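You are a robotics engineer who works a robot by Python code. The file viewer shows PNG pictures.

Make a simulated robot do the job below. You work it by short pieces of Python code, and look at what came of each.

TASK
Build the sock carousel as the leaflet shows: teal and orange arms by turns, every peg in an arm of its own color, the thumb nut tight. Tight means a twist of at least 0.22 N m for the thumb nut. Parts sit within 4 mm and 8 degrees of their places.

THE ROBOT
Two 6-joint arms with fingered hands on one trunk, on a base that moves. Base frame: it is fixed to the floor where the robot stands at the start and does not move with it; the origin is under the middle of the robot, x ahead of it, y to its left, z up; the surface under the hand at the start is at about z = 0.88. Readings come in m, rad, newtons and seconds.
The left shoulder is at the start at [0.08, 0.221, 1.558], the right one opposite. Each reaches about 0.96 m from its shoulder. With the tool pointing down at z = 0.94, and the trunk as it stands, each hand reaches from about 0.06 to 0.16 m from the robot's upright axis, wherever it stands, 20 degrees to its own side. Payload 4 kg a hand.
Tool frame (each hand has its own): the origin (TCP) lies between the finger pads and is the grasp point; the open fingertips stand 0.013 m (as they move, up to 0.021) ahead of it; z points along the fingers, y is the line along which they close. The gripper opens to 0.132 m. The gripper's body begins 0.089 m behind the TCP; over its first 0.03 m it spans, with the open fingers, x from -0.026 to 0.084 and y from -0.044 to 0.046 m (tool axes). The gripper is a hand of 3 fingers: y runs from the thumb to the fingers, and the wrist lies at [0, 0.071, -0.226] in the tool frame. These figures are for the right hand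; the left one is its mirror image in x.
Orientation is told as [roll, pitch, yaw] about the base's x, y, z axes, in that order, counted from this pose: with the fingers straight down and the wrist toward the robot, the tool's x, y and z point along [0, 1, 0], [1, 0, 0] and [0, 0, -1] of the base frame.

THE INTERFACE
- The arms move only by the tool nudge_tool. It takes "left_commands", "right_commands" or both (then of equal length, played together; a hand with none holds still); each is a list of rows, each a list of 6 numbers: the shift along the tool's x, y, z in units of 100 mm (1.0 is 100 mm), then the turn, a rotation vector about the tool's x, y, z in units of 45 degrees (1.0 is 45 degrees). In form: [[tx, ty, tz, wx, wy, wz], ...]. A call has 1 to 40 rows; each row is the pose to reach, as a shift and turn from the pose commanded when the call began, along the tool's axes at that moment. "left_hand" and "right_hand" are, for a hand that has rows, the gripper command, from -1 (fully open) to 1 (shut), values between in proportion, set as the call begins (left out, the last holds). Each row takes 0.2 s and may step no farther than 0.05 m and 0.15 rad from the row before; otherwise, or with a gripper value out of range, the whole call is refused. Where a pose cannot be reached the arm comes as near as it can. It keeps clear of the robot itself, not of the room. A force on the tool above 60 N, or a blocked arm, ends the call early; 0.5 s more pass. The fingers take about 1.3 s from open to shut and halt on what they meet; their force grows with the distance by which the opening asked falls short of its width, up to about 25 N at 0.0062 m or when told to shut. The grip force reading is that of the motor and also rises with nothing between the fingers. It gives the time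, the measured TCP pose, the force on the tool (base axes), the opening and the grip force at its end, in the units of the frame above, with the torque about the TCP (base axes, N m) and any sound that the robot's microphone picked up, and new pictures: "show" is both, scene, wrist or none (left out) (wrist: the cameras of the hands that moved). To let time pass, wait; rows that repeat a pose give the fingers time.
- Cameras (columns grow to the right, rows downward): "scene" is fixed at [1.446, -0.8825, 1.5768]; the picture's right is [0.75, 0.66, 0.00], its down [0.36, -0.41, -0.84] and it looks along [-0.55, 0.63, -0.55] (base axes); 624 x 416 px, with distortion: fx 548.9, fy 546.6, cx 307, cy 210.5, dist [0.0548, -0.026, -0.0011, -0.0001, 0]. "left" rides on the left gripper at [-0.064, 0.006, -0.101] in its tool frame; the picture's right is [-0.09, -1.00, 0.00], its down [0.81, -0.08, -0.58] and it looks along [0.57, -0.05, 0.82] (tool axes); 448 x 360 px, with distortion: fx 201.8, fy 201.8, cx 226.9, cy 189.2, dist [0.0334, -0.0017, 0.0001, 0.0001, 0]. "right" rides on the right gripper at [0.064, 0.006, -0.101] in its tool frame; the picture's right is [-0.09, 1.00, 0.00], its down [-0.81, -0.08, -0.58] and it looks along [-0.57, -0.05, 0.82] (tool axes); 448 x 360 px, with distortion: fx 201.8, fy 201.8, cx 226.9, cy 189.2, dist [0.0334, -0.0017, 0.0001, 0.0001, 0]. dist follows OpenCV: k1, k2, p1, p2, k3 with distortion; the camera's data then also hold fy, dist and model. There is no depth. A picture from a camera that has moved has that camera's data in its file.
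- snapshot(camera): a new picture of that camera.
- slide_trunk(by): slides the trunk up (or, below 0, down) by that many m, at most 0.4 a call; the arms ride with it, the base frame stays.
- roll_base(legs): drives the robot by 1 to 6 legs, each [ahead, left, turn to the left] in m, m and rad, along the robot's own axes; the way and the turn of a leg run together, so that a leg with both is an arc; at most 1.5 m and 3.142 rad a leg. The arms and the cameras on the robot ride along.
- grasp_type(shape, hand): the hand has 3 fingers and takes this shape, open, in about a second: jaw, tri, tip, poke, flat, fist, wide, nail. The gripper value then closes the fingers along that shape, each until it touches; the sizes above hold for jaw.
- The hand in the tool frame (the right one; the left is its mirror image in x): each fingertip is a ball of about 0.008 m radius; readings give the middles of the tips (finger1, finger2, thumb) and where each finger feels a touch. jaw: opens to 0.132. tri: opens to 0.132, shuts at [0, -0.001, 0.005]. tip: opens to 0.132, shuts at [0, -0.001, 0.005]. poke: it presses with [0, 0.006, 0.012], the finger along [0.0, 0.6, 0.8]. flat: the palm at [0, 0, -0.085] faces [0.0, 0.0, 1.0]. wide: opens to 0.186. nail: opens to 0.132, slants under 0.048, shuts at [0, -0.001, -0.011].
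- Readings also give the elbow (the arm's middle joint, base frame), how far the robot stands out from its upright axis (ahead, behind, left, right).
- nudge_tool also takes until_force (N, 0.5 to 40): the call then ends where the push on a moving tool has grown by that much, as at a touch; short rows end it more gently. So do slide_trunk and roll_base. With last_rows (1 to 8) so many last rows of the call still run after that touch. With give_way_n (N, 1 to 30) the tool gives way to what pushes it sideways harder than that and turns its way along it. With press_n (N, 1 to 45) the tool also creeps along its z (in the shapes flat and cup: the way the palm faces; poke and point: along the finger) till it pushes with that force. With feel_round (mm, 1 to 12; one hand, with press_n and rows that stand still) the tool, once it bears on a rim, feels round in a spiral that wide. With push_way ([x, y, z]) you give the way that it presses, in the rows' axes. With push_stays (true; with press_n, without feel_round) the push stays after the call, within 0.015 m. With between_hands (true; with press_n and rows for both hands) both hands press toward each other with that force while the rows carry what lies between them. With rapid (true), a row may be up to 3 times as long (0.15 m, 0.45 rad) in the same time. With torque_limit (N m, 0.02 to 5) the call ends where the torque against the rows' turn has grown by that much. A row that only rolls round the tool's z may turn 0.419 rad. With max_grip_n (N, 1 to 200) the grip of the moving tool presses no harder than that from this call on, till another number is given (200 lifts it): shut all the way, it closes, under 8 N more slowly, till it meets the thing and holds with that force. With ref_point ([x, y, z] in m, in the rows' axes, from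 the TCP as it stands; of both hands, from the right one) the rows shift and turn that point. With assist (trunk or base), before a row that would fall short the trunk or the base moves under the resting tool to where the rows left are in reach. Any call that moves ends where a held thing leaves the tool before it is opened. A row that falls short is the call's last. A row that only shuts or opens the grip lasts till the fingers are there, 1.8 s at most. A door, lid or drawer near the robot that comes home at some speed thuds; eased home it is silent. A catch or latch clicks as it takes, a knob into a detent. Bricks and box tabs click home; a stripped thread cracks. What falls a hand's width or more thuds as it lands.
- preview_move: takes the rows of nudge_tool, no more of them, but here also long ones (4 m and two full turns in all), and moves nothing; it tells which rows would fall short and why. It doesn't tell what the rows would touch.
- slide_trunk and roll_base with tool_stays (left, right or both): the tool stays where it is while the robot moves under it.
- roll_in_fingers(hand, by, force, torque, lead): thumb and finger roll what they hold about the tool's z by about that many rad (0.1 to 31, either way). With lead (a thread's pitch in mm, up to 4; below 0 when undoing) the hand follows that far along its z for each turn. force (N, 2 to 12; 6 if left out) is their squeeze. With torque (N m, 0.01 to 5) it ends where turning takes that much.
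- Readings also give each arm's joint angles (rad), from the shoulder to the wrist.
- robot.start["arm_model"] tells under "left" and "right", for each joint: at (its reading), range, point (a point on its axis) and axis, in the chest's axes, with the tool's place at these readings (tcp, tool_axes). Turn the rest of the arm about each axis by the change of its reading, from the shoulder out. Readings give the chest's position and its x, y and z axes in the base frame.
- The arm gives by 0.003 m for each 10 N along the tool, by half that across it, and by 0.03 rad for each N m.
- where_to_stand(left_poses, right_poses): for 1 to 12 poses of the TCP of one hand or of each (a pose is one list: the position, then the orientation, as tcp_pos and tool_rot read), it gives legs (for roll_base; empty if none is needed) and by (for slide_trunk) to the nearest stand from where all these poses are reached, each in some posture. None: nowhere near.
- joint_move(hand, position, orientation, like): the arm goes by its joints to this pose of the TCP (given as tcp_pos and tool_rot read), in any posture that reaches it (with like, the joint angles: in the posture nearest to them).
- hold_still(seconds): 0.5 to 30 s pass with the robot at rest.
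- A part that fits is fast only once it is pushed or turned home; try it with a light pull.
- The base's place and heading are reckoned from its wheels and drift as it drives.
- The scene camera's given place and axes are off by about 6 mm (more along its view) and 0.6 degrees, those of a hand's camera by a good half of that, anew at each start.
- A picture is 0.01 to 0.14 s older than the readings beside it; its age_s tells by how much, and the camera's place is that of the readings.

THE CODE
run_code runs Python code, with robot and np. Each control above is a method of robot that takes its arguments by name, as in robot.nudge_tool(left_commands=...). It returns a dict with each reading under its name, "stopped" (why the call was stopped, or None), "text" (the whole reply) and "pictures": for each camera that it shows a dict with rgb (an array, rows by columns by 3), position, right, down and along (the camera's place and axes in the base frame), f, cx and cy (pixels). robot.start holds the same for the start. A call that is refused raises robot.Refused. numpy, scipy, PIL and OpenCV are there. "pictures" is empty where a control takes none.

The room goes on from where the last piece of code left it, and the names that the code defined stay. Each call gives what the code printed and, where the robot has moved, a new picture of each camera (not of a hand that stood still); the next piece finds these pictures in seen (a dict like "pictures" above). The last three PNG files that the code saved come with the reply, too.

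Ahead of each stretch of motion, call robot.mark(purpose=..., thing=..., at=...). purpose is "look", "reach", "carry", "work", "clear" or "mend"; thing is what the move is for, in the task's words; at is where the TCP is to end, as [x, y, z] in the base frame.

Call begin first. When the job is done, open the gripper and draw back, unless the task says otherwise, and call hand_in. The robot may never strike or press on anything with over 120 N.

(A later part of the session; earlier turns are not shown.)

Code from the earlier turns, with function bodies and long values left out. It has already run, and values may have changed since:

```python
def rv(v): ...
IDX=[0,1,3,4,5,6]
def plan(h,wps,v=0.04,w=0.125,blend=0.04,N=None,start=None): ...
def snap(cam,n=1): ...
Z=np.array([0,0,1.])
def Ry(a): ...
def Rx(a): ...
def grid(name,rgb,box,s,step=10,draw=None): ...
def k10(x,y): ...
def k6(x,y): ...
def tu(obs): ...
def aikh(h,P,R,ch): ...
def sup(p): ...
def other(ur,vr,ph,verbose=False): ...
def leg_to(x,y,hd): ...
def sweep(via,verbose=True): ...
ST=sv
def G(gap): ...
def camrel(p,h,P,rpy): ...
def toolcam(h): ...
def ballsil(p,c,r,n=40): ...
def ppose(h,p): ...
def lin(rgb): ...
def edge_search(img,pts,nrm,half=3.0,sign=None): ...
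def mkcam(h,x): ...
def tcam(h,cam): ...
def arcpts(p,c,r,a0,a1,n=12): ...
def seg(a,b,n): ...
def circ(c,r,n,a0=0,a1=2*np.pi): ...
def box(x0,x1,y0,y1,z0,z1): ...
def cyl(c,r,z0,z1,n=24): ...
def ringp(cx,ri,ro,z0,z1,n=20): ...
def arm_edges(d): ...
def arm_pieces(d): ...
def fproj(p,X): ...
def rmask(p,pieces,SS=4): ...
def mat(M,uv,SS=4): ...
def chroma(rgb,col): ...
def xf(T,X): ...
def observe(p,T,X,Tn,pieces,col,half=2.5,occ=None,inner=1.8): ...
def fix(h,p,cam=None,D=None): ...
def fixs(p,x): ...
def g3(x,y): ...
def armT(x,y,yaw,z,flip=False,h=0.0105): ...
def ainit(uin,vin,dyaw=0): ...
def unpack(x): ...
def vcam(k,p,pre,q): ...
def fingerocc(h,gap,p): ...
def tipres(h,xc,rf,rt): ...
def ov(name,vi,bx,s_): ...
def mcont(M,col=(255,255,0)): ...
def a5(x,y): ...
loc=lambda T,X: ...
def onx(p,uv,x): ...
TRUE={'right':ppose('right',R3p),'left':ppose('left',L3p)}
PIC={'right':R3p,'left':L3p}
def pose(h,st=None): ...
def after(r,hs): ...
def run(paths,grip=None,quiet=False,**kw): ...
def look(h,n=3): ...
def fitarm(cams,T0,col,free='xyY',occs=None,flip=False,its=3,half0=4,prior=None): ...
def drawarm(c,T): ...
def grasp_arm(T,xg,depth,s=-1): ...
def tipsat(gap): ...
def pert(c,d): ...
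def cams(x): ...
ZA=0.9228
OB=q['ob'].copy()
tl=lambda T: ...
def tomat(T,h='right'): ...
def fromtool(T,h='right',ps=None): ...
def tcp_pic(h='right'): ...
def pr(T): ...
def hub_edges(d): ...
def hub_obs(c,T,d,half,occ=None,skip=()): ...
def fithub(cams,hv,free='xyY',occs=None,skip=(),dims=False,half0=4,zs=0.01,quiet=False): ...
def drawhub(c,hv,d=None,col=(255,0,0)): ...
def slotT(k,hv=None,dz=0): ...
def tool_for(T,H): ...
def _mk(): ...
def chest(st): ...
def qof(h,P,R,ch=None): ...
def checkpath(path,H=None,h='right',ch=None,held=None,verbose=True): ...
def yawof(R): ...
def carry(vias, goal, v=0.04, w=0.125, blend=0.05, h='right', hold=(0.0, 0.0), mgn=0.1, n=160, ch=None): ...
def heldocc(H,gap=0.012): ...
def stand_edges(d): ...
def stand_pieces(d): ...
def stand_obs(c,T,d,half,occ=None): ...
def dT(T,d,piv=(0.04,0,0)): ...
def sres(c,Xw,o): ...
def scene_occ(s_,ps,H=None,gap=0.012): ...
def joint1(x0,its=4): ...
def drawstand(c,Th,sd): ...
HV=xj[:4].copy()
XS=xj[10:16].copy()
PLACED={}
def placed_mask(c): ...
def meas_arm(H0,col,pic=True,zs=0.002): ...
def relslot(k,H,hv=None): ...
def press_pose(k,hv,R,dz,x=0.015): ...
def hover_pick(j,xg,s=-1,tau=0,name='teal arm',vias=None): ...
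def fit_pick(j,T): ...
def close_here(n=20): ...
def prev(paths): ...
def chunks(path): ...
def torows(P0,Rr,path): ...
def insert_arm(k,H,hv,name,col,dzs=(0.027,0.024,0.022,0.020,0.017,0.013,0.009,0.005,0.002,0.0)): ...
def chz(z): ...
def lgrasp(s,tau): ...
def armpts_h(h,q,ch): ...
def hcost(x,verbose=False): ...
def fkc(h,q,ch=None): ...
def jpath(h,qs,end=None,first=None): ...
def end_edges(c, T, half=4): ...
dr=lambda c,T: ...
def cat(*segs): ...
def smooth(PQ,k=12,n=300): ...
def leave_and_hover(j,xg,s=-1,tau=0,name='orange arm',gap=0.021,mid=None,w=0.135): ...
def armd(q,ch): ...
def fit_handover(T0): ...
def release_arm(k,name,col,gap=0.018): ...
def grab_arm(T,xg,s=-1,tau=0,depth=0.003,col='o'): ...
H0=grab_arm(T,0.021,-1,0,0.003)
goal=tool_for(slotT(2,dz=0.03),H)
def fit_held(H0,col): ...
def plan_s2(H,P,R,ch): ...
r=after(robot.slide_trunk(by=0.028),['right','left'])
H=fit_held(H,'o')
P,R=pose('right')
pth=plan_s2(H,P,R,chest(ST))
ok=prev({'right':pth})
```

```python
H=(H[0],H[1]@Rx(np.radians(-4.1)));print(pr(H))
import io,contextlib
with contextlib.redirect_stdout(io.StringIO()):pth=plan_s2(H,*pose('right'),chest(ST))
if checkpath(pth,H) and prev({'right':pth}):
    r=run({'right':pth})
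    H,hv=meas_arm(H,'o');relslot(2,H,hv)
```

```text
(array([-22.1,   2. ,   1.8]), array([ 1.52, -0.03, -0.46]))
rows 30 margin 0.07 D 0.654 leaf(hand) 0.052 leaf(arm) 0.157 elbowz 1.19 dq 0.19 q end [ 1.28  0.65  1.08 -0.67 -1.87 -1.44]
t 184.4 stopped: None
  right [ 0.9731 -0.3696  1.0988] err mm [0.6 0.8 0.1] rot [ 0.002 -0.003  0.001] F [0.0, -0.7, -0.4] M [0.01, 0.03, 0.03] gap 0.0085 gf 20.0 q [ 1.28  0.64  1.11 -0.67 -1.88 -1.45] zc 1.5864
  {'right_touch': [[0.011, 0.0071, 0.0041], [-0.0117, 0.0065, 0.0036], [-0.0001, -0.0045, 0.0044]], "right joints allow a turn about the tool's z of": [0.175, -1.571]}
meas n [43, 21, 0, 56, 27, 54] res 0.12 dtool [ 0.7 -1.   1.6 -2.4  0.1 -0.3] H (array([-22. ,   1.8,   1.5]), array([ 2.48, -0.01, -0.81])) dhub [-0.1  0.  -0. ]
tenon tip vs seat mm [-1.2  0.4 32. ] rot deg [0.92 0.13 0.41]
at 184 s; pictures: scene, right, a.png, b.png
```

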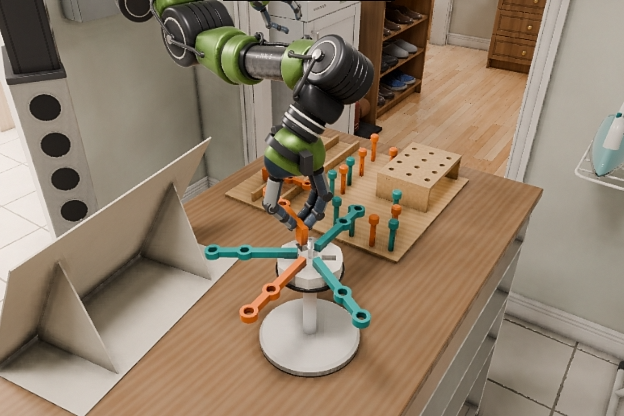

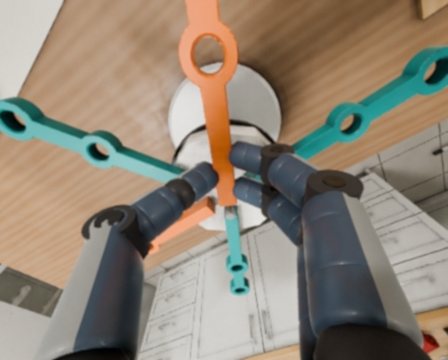

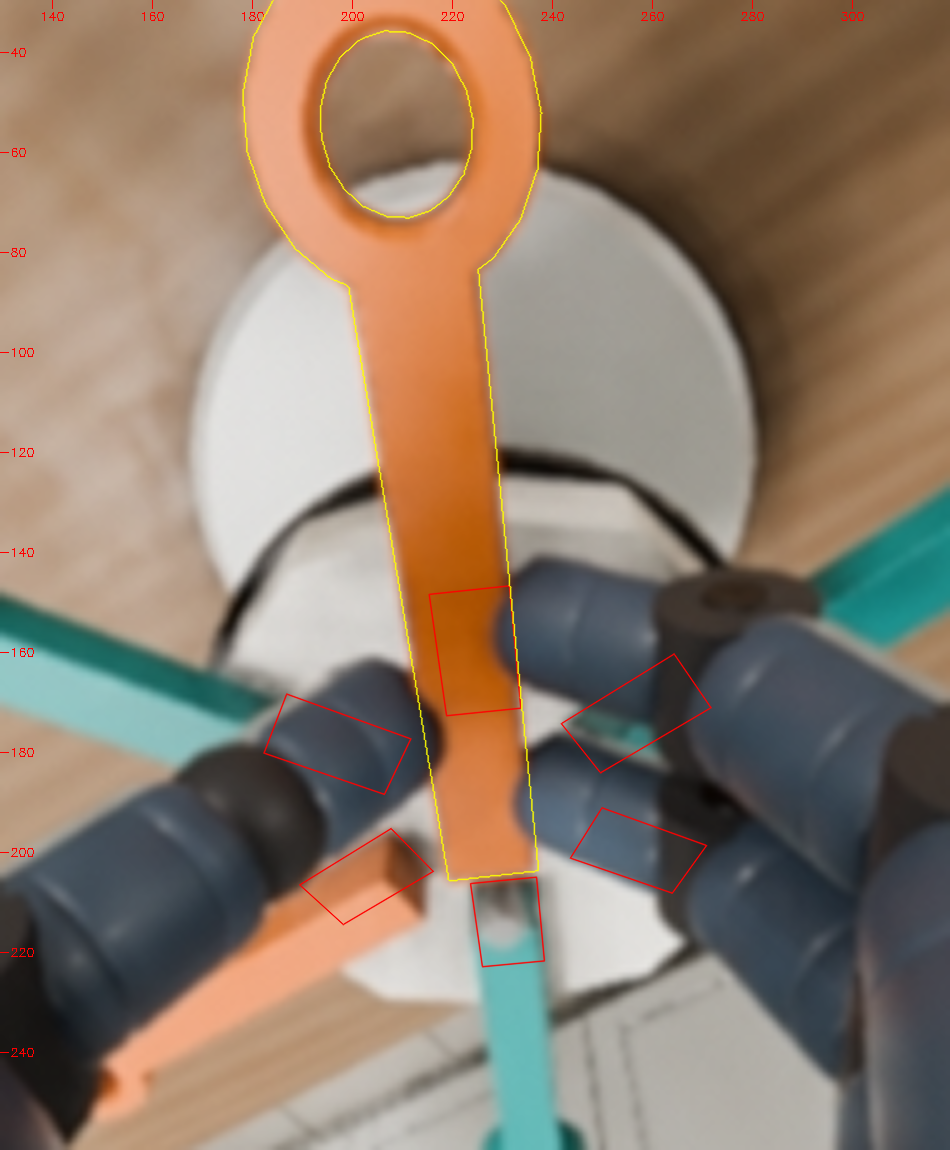

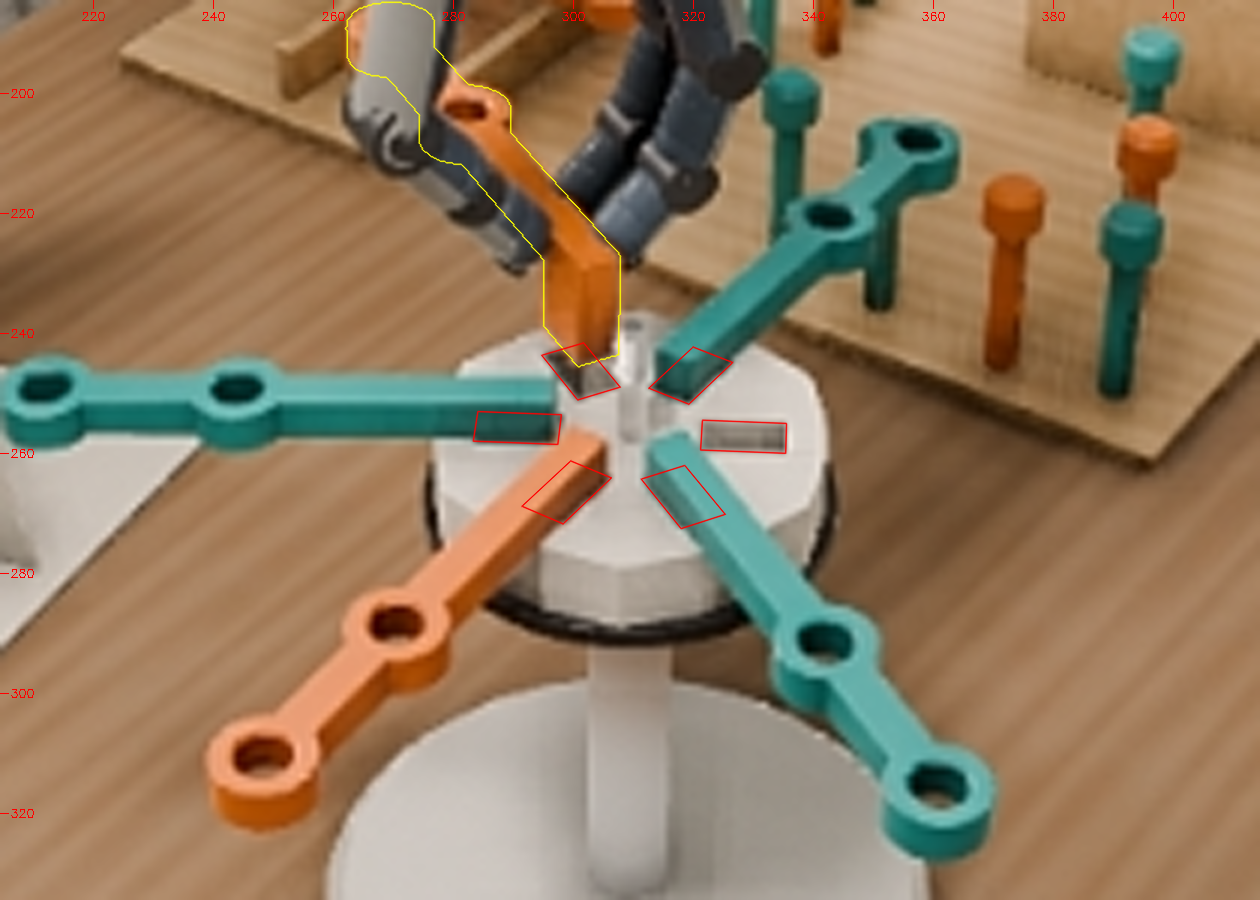

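```python
H2,hv2=insert_arm(2,H,hv,'orange arm','o')
```

```text
t 186.7 stopped: None
  right [ 0.9718 -0.3696  1.0712] err mm [-0.9  0.6  2.9] rot [ 0.004 -0.001  0.006] F [1.0, -0.7, 2.8] M [-0.06, 0.01, 0.0] gap 0.0084 gf 20.4 q [ 1.29  0.63  1.04 -0.64 -1.82 -1.4 ] zc 1.5865
  {'right_touch': [[0.0108, 0.0069, 0.0039], [-0.0117, 0.0073, 0.004], [-0.0001, -0.0059, 0.0045]], "right joints allow a turn about the tool's z of": [0.524, -1.571]}
meas n [49, 12, 8, 48, 19, 46] res 0.11 dtool [ 0.7 -0.5  0.1 -4.   0.3 -0.5] H (array([-22. ,   1. ,   1.4]), array([ 1.61, -0.26, -0.59])) dhub [-0.1  0.1 -2. ]
tenon tip vs seat mm [0.  0.4 3. ] rot deg [-0.89  0.26  0.19]
at 187 s; pictures: scene, right, a.png, b.png
```

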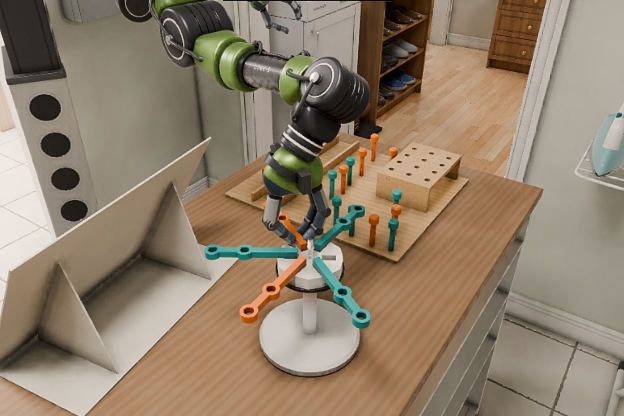

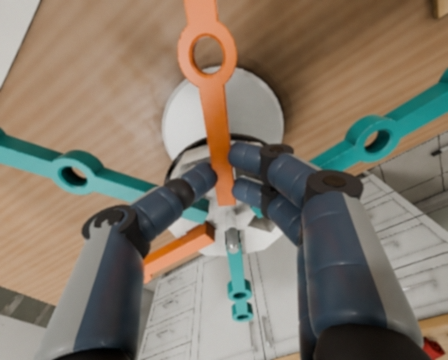

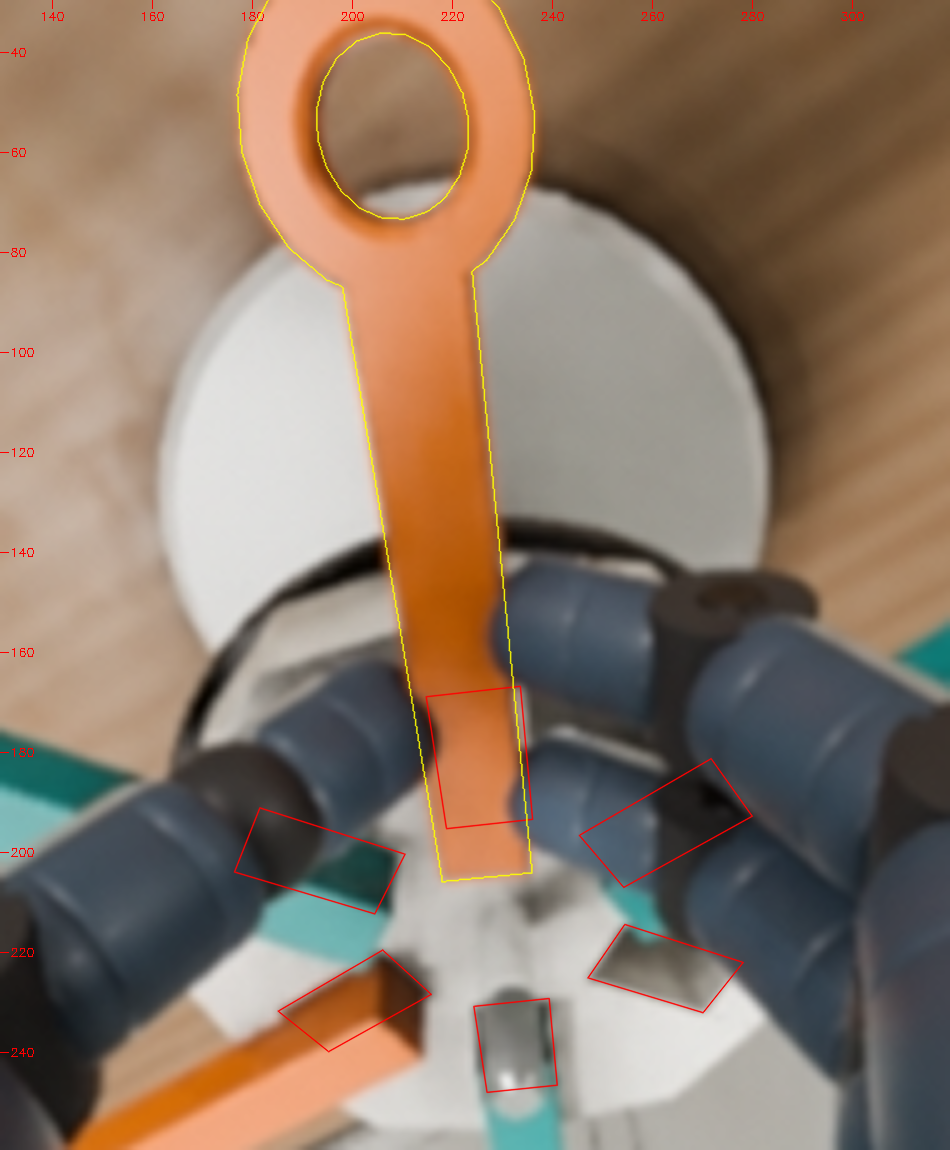

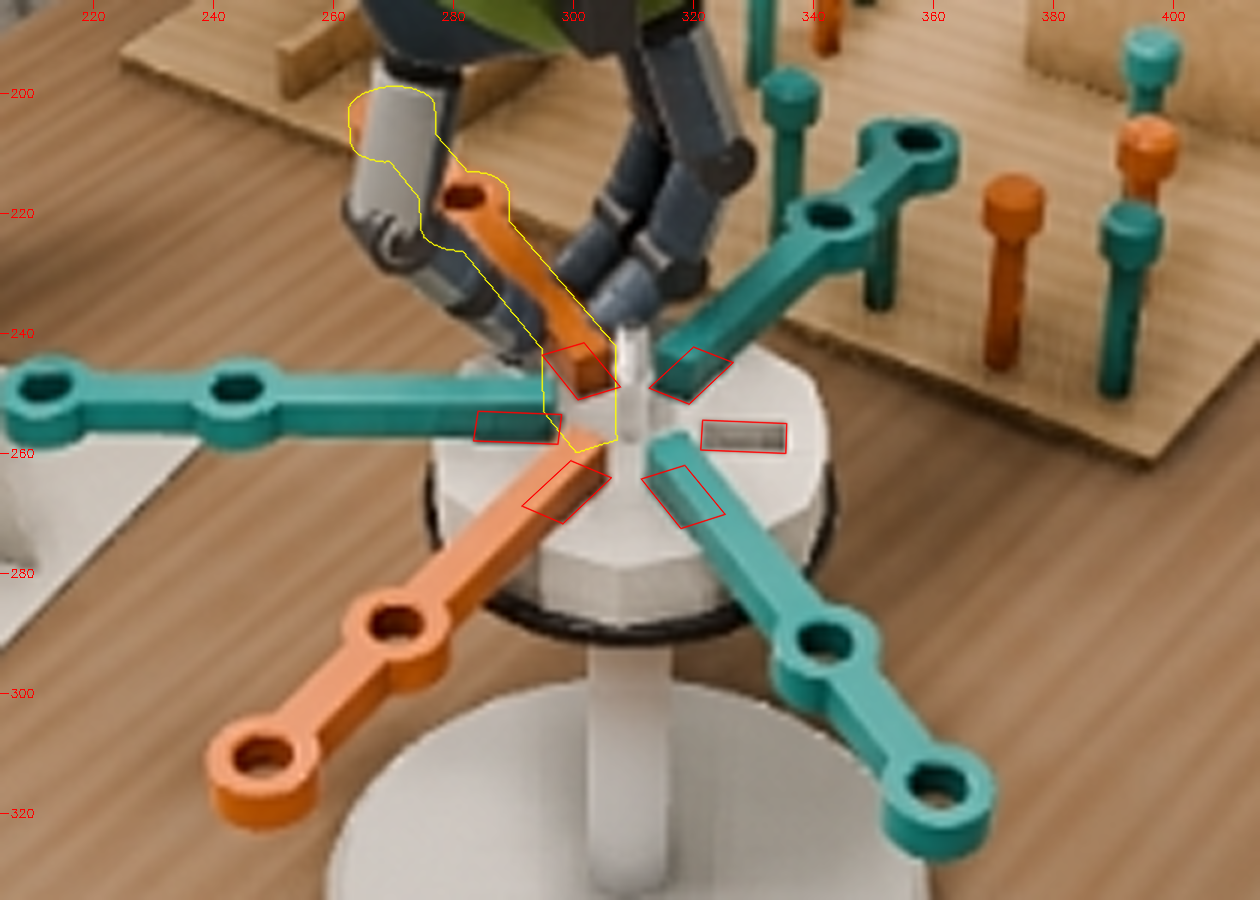

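```python
T2=release_arm(2,'orange arm','o')
```

```text
t 188.3 stopped: None
  right [ 0.9715 -0.3691  1.0711] err mm [-0.9  0.9 -0.2] rot [0.004 0.    0.001] F [1.2, 2.0, 4.0] M [-0.08, -0.01, -0.02] gap 0.0159 gf 0.1 q [ 1.29  0.63  1.03 -0.64 -1.82 -1.4 ] zc 1.5868
  {'left_mean force': [0.22, -0.04, 0.03], 'right_mean force': [0.55, 0.8, 3.03], 'right_touch': [None, None, [-0.0006, -0.0163, 0.0139]], "right joints allow a turn about the tool's z of": [0.524, -1.571]}
fitarm {'x': 1.8, 'y': -0.5, 'z': 1.5, 'R': -24.1, 'P': 45.8, 'Y': 4.0} n [61, 16] res 0.21
at 188 s; pictures: scene, right, a.png, b.png
```

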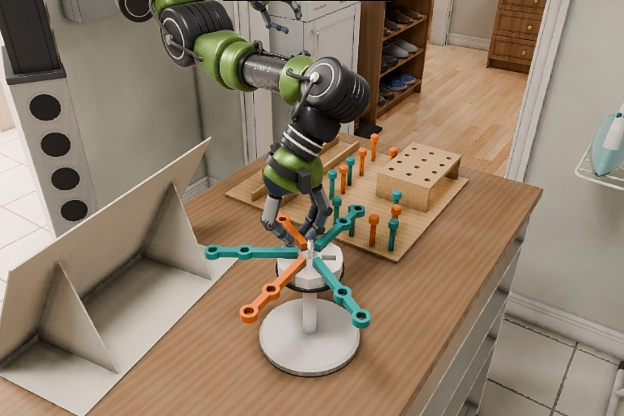

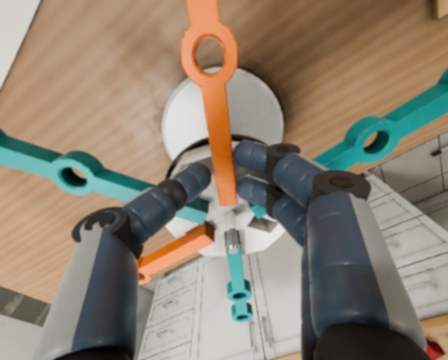

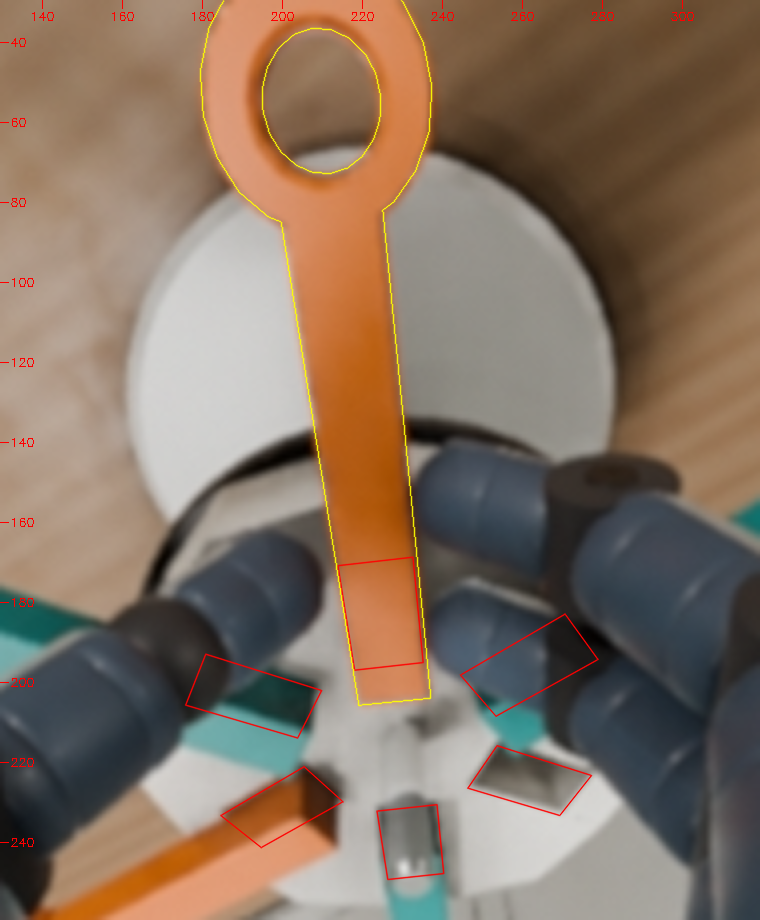

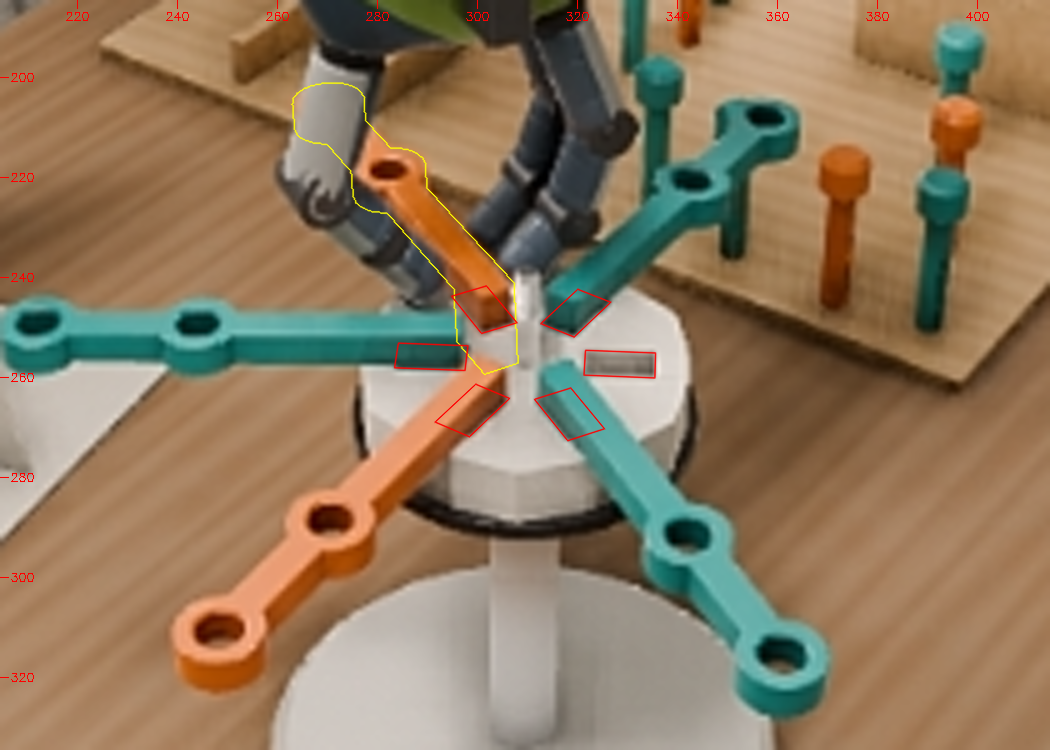

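```python
PLACED[2]='o'
def leanR(p,R,a,h='right',ch=None):
    ch=ch or chest(ST);sh=ch[0]+ch[1]@np.array([0.0744,-0.2208*(1 if h=='right' else -1),0]);d=(p-sh)*[1,1,0];d/=np.linalg.norm(d);return rv(np.cross(-Z,d)*a)@R
tau=-0.1;T=armT(*OB[1],ZA);Pg,Rg=grasp_arm(T,0.021,0.003,1);Rg=Rg@Ry(tau)
print(qof('right',Pg,Rg)[0][IDX].round(2))
Ph=Pg+Z*0.027;Rh=leanR(Ph,Rg,0.08);print(qof('right',Ph,Rh)[0][IDX].round(2))
P,R=pose('right');P1=P+R@[0,0.0014,0]+Z*0.002
sv=TRUE['right'];TRUE['right']=(P1+Z*0.012,R)
pth=carry([P1+Z*0.045,(0.90,-0.27,1.115),(0.74,-0.12,1.05),Ph+[0.02,0,0.04]],(Ph,Rh),hold=(0.03,0.01),w=0.135,mgn=0.05,blend=0.04)
TRUE['right']=sv
pth=[(P1,R),(P1+Z*0.005,R),(P1+Z*0.012,R)]+pth
print(checkpath(pth),prev({'right':pth}),'j2 min',min(qof('right',*p)[0][1] for p in pth).round(2))
for p in pth[::2]:print(p[0].round(3),p[1][:,2].round(2),qof('right',*p)[0][IDX].round(2))
```

```text
[ 0.21 -0.19  1.69 -0.55 -1.95 -0.79]
[ 0.19 -0.25  1.82 -0.56 -1.96 -0.77]
turn 30 deg, lean max 12
rows 19 margin 0.05 D 0.663 leaf(hand) 0.063 leaf(arm) 0.163 elbowz 1.18 dq 0.21 q end [ 0.19 -0.25  1.82 -0.56 -1.96 -0.77]
True True j2 min -0.29
[ 0.972 -0.368  1.073] [ 0.02  0.04 -1.  ] [ 1.28  0.64  1.02 -0.64 -1.82 -1.39]
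[ 0.972 -0.368  1.085] [ 0.02  0.04 -1.  ] [ 1.28  0.64  1.06 -0.65 -1.85 -1.42]
[ 0.961 -0.353  1.116] [ 0.15  0.02 -0.99] [ 1.26  0.51  1.36 -0.67 -1.89 -1.43]
[ 0.914 -0.29   1.116] [ 0.24  0.02 -0.97] [ 1.13  0.32  1.66 -0.68 -1.93 -1.39]
[ 0.861 -0.234  1.099] [ 0.26  0.04 -0.96] [ 1.    0.15  1.83 -0.69 -1.94 -1.34]
[ 0.806 -0.182  1.077] [ 0.28  0.07 -0.96] [ 0.84  0.    1.94 -0.69 -1.93 -1.25]
[ 0.75  -0.13   1.054] [ 0.28  0.1  -0.96] [ 0.65 -0.11  1.99 -0.67 -1.93 -1.13]
[ 0.687 -0.095  1.023] [ 0.27  0.13 -0.95] [ 0.45 -0.23  2.01 -0.65 -1.92 -0.97]
[ 0.624 -0.067  0.985] [ 0.24  0.13 -0.96] [ 0.24 -0.29  1.95 -0.59 -1.93 -0.78]
[ 0.604 -0.065  0.951] [ 0.16  0.07 -0.99] [ 0.19 -0.25  1.82 -0.56 -1.96 -0.77]
at 188 s; pictures: scene
```

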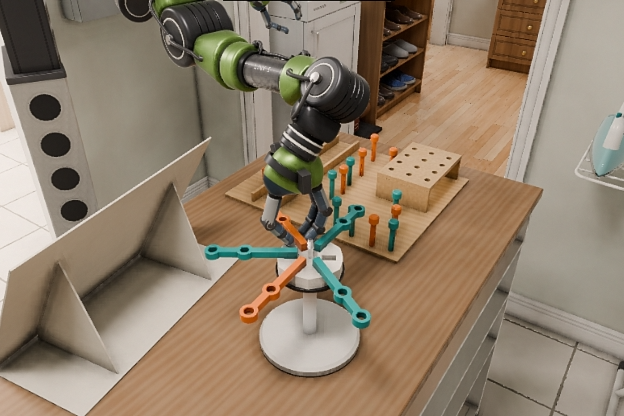

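```python
robot.mark(purpose='reach',thing='orange arm',at=list(Pg))
r=run({'right':pth});T=fit_pick(1,T)
print(pr(T),pr(armT(*OB[1],ZA)))
sp=fixs(snap('scene',3),XS)
grid('b.png',sp['rgb'],(195,185,405,335),5,20,drawarm(sp,slotT(2))+drawhub(sp,HV))
```

```text
t 192.8 stopped: None
  right [ 0.606  -0.065   0.9492] err mm [ 1.9 -0.3 -2.1] rot [-0.004 -0.003 -0.006] F [-0.1, 0.4, -1.1] M [-0.01, -0.05, 0.0] gap 0.0192 gf 0.1 q [ 0.19 -0.24  1.81 -0.56 -1.96 -0.75] zc 1.5863
  {"right joints allow a turn about the tool's z of": [0.175, -1.92]}
fitarm {'x': 0.9, 'y': 0.8, 'z': 1.9, 'Y': -13.9} n [72] res 0.30
(array([583.9, -66. , 924.7]), array([179.68,  10.68,   0.  ])) (array([583.3, -67.5, 922.8]), array([179.6 ,  11.93,   0.  ]))
at 193 s; pictures: scene, right, a.png, b.png
```

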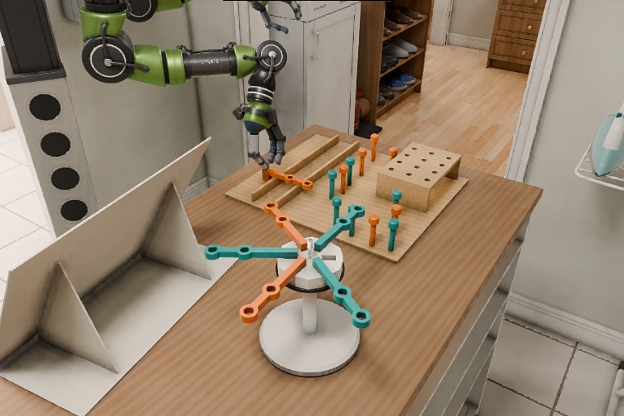

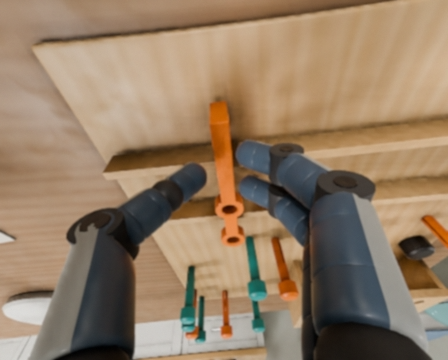

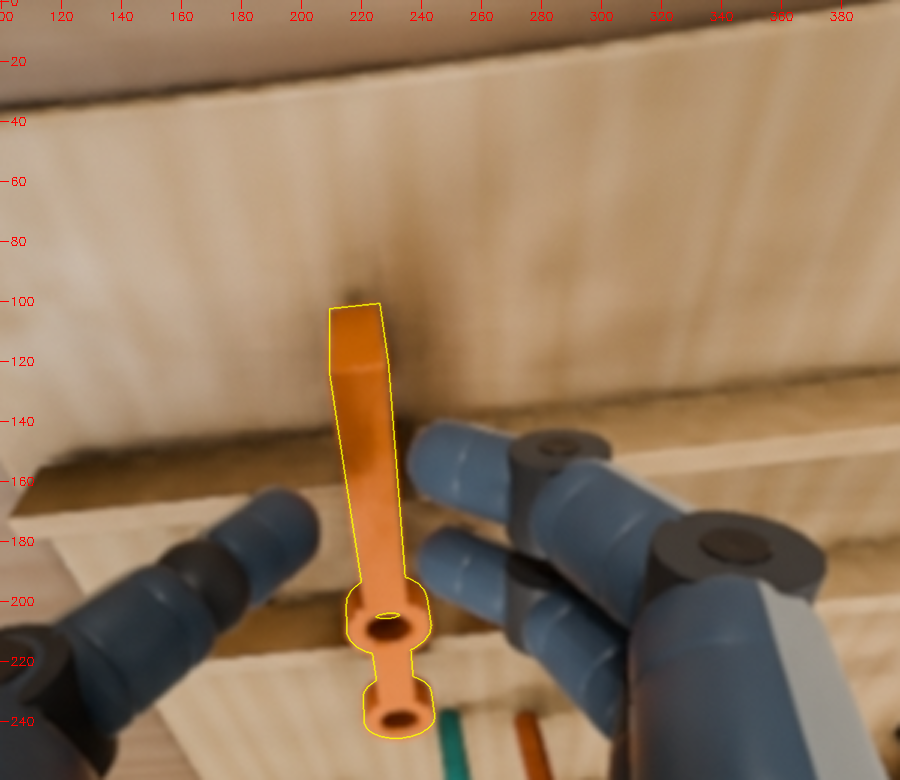

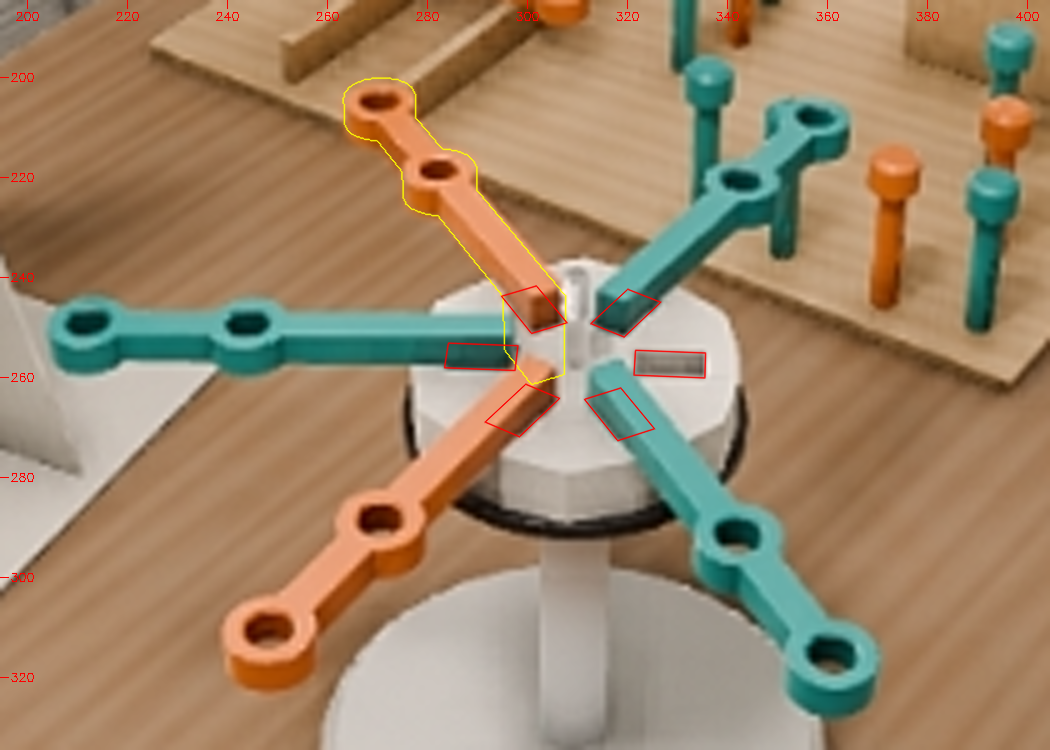

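```python
RPa=PIC['right']
tau=-0.06;Pg,Rg=grasp_arm(T,0.021,0.0027,1);Rg=Rg@Ry(tau);Pg=Pg+Rg@[0,0.0003,0];Pg[2]-=0.0005
pth=plan('right',[(Pg+Z*0.014,leanR(Pg,Rg,0.045)),(Pg,Rg)],v=0.006,blend=0.006)
print([qof('right',*p)[0][5].round(2) for p in pth],prev({'right':pth}))
r=run({'right':pth},until_force=4)
c=look('right');T=fitarm([c],T,'o','xyzY',[fingerocc('right',0.02,PIC['right'])],prior=[.003,.003,.002,1,1,.03]);H0=tomat(T);print('in tool',pr(H0),xf(H0,np.array([0.021,0,0]))*1000)
grid('a.png',c['rgb'],(130,60,330,280),4,20,drawarm(c,T))
```

```text
[np.float64(-1.96), np.float64(-1.97), np.float64(-1.98), np.float64(-1.98), np.float64(-1.98), np.float64(-1.98)] True
t 195.2 stopped: None
  right [ 0.6057 -0.0624  0.9249] err mm [ 0.9  0.8 -1.1] rot [0.003 0.002 0.002] F [-1.7, 0.7, 4.4] M [0.06, 0.02, 0.05] gap 0.0192 gf 0.1 q [ 0.23 -0.17  1.68 -0.53 -1.97 -0.82] zc 1.5864
  {'right_touch': [None, [-0.0125, 0.015, 0.0142], None], "right joints allow a turn about the tool's z of": [0.0, -1.92]}
fitarm {'x': -0.4, 'y': 1.0, 'z': -0.6, 'Y': 4.0} n [69] res 0.21
in tool (array([22.5, -0.2, -0.5]), array([  5.28,  -0.29, 179.81])) [ 1.5115 -0.1373  0.7732]
at 195 s; pictures: scene, right, a.png
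```

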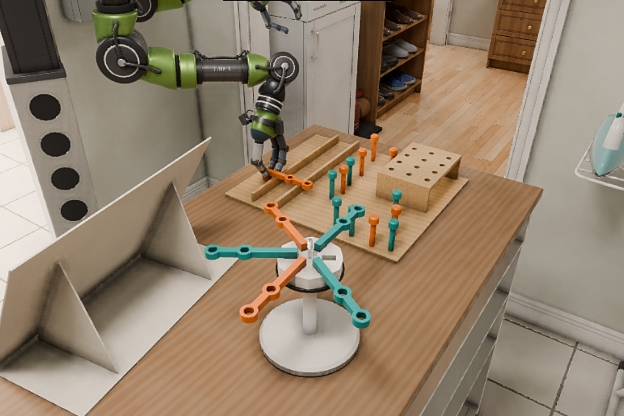

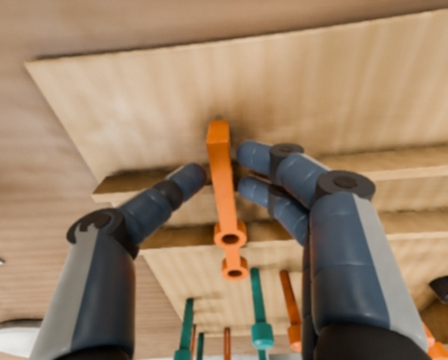

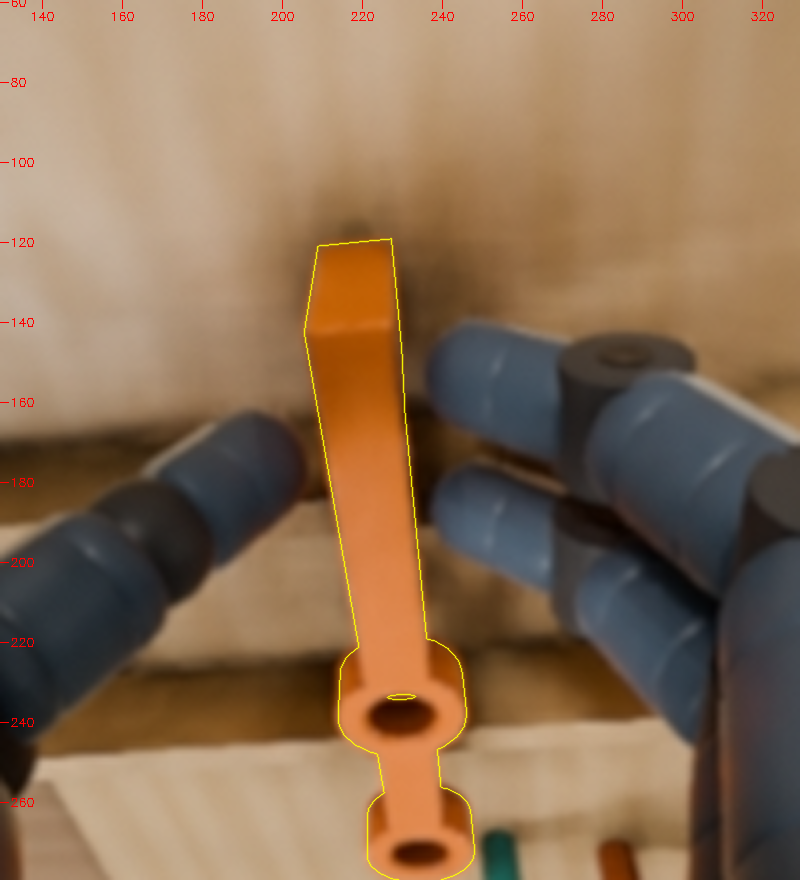

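```python
P,R=pose('right')
r=run({'right':[(P+Z*0.0024+R@[0,-0.0005,0],R)]*2})
c=look('right');T=fitarm([c],T,'o','xyzY',[fingerocc('right',0.02,PIC['right'])],prior=[.003,.003,.002,1,1,.03]);H0=tomat(T);print('in tool',pr(H0),xf(H0,np.array([0.021,0,0]))*1000)
zt=xf(H0,np.array([0.021,0,0]))[2]
if 0.0012<zt<0.0032:
    r=close_here();H=fit_held(H0,'o');print(xf(H,np.array([0.021,0,0]))*1000)
```

```text
t 195.9 stopped: None
  right [ 0.6062 -0.0635  0.9269] err mm [ 0.5 -0.7 -0.4] rot [-0.002  0.002 -0.003] F [0.2, 0.1, -0.3] M [0.01, 0.0, -0.02] gap 0.019 gf 0.0 q [ 0.23 -0.17  1.69 -0.53 -1.98 -0.82] zc 1.5863
  {"right joints allow a turn about the tool's z of": [0.0, -1.92]}
fitarm {'x': 0.5, 'y': -0.9, 'z': 0.0, 'Y': -2.5} n [67] res 0.25
in tool (array([22.5,  0.2,  1.6]), array([  5.11,  -0.17, 179.79])) [1.5331 0.2389 2.7529]
t 197.3 stopped: None
  right [ 0.6062 -0.0633  0.9269] err mm [0.  0.2 0. ] rot [ 0. -0.  0.] F [-0.4, 0.5, -0.1] M [0.01, -0.03, 0.03] gap 0.01 gf 20.0 q [ 0.23 -0.17  1.69 -0.53 -1.98 -0.82] zc 1.5863
  {'left_mean force': [0.29, -0.18, 0.29], 'right_mean force': [0.02, 0.17, 0.15], 'right_touch': [[0.0111, 0.0063, 0.0037], [-0.0129, 0.0058, 0.006], [-0.0004, -0.006, 0.003]], "right joints allow a turn about the tool's z of": [0.0, -1.92]}
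fitarm {'x': 0.2, 'y': -1.7, 'Y': 7.1} n [64] res 0.38
fitarm {'x': -0.3, 'y': 0.7, 'z': 1.0, 'R': -72.6, 'P': 5.3, 'Y': -3.2} n [64] res 0.22
(array([22.5,  0. ,  0.4]), array([  5.54,  -6.68, 179.32]))
[1.5595 0.1699 1.6608]
at 197 s; pictures: scene, right, a.png
```

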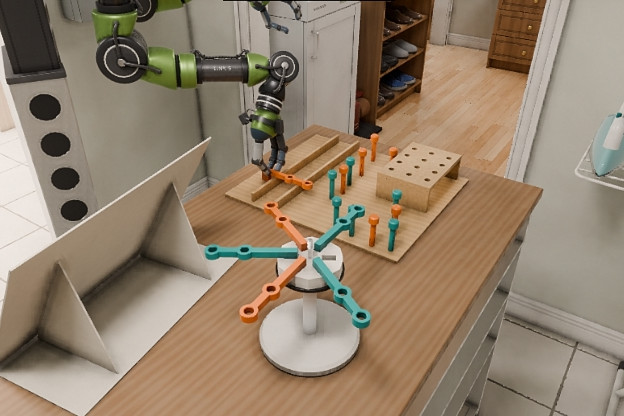

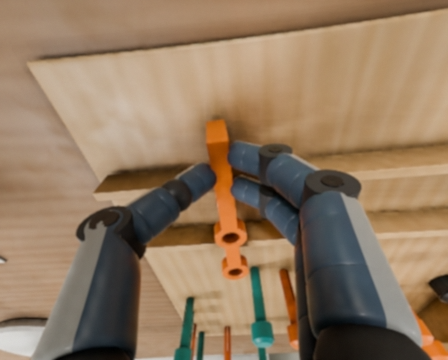

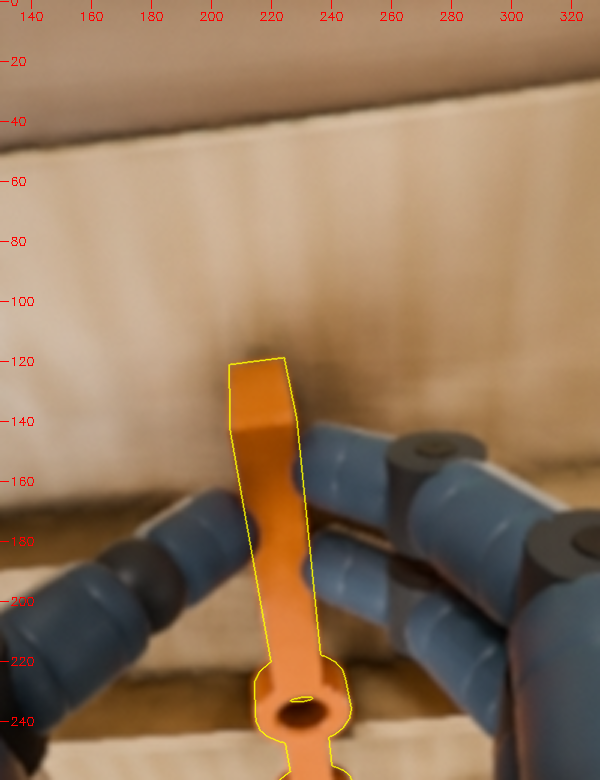

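```python
P,R=pose('right');goal=tool_for(slotT(0,dz=0.03),H)
P1=P+Z*0.012;sv=TRUE['right'];R1=leanR(P,R,0.05);TRUE['right']=(P1,R1)
pth=[(P+Z*0.004,leanR(P,R,0.015)),(P1,R1)]+carry([P+[0.008,-0.004,0.07],(0.76,-0.14,1.075),(0.96,-0.28,1.145),goal[0]+Z*0.04],goal,hold=(0.05,0.03),w=0.135,mgn=0.05)
TRUE['right']=sv
print(checkpath(pth,H),prev({'right':pth}),'j2 min',min(qof('right',*p)[0][1] for p in pth).round(2))
for p in pth[:4]+pth[4::2]+pth[-1:]:
    Ta=fromtool(H,ps=p);print(p[0].round(3),'tip',xf(Ta,np.array([0.144,0,-0.01])).round(3),'tenon',xf(Ta,np.array([0.01,0,-0.031])).round(3),qof('right',*p)[0][IDX].round(2))
```

```text
turn 31 deg, lean max 9
rows 20 margin 0.03 D 0.657 leaf(hand) 0.084 leaf(arm) 0.173 elbowz 1.16 dq 0.17 q end [ 1.3   0.66  1.06 -0.41 -1.25 -2.29]
True True j2 min -0.29
[ 0.606 -0.063  0.931] tip [ 0.727 -0.049  0.92 ] tenon [ 0.594 -0.067  0.898] [ 0.23 -0.18  1.7  -0.54 -1.98 -0.82]
[ 0.606 -0.063  0.939] tip [ 0.727 -0.048  0.932] tenon [ 0.595 -0.066  0.906] [ 0.23 -0.2   1.75 -0.54 -1.97 -0.81]
[ 0.608 -0.064  0.954] tip [ 0.73  -0.049  0.951] tenon [ 0.598 -0.066  0.921] [ 0.23 -0.23  1.82 -0.55 -1.97 -0.81]
[ 0.616 -0.068  0.984] tip [ 0.737 -0.053  0.991] tenon [ 0.608 -0.067  0.95 ] [ 0.24 -0.29  1.96 -0.57 -1.95 -0.81]
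[ 0.64  -0.08   1.011] tip [ 0.761 -0.063  1.02 ] tenon [ 0.633 -0.08   0.976] [ 0.32 -0.28  2.02 -0.62 -1.95 -0.95]
[ 0.703 -0.112  1.044] tip [ 0.822 -0.086  1.051] tenon [ 0.696 -0.113  1.01 ] [ 0.54 -0.19  2.05 -0.69 -1.89 -1.27]
[ 0.766 -0.145  1.076] tip [ 0.883 -0.109  1.073] tenon [ 0.756 -0.148  1.043] [ 0.73 -0.04  1.99 -0.7  -1.87 -1.61]
[ 0.827 -0.187  1.099] tip [ 0.94  -0.141  1.089] tenon [ 0.816 -0.192  1.066] [ 0.9   0.1   1.9  -0.65 -1.8  -1.86]
[ 0.888 -0.23   1.12 ] tip [ 0.997 -0.174  1.11 ] tenon [ 0.878 -0.236  1.087] [ 1.04  0.24  1.78 -0.58 -1.71 -2.05]
[ 0.95  -0.273  1.14 ] tip [ 1.053 -0.209  1.129] tenon [ 0.939 -0.28   1.108] [ 1.15  0.4   1.61 -0.51 -1.61 -2.19]
[ 1.008 -0.325  1.141] tip [ 1.106 -0.253  1.13 ] tenon [ 0.998 -0.332  1.109] [ 1.25  0.56  1.36 -0.43 -1.46 -2.29]
[ 1.044 -0.359  1.112] tip [ 1.14  -0.284  1.1  ] tenon [ 1.034 -0.366  1.079] [ 1.3   0.66  1.09 -0.41 -1.28 -2.3 ]
[ 1.044 -0.359  1.099] tip [ 1.14  -0.284  1.087] tenon [ 1.034 -0.366  1.066] [ 1.3   0.66  1.06 -0.41 -1.25 -2.29]
at 197 s; pictures: scene
```

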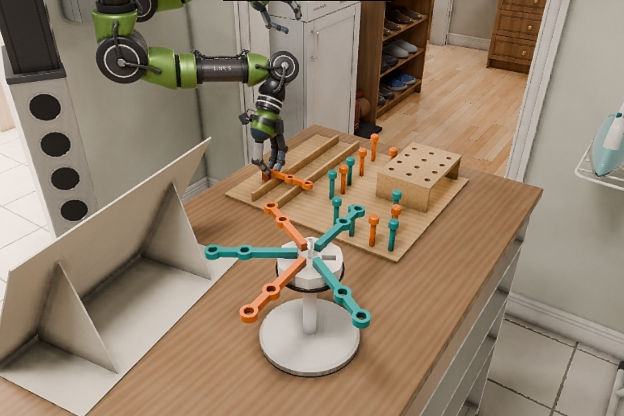

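```python
robot.mark(purpose='carry',thing='orange arm',at=list(tool_for(slotT(0),H)[0]))
r=run({'right':pth})
H,hv=meas_arm(H,'o');relslot(0,H,hv)
```

```text
t 202.8 stopped: None
  right [ 1.0436 -0.3573  1.1002] err mm [-0.6  1.6  1.5] rot [-0.004 -0.    -0.001] F [0.0, -0.2, -1.0] M [-0.05, 0.03, -0.03] gap 0.0086 gf 20.5 q [ 1.3   0.65  1.09 -0.42 -1.26 -2.29] zc 1.586
  {'right_touch': [[0.0108, 0.0057, 0.0046], [-0.0124, 0.0058, 0.0042], [0.0005, -0.0065, 0.0037]], "right joints allow a turn about the tool's z of": [1.047, -0.524]}
meas n [77, 52, 6, 21, 12, 50] res 0.16 dtool [ 1.2 -0.7  1.3 -0.7  6.7 -0.9] H (array([22.4, -0. ,  1.7]), array([  -7.08,    4.4 , -179.75])) dhub [-0.  -0.  -0.2]
tenon tip vs seat mm [ 0.5  1.2 31.5] rot deg [ 1.48  1.43 -0.56]
at 203 s; pictures: scene, right, a.png, b.png
```

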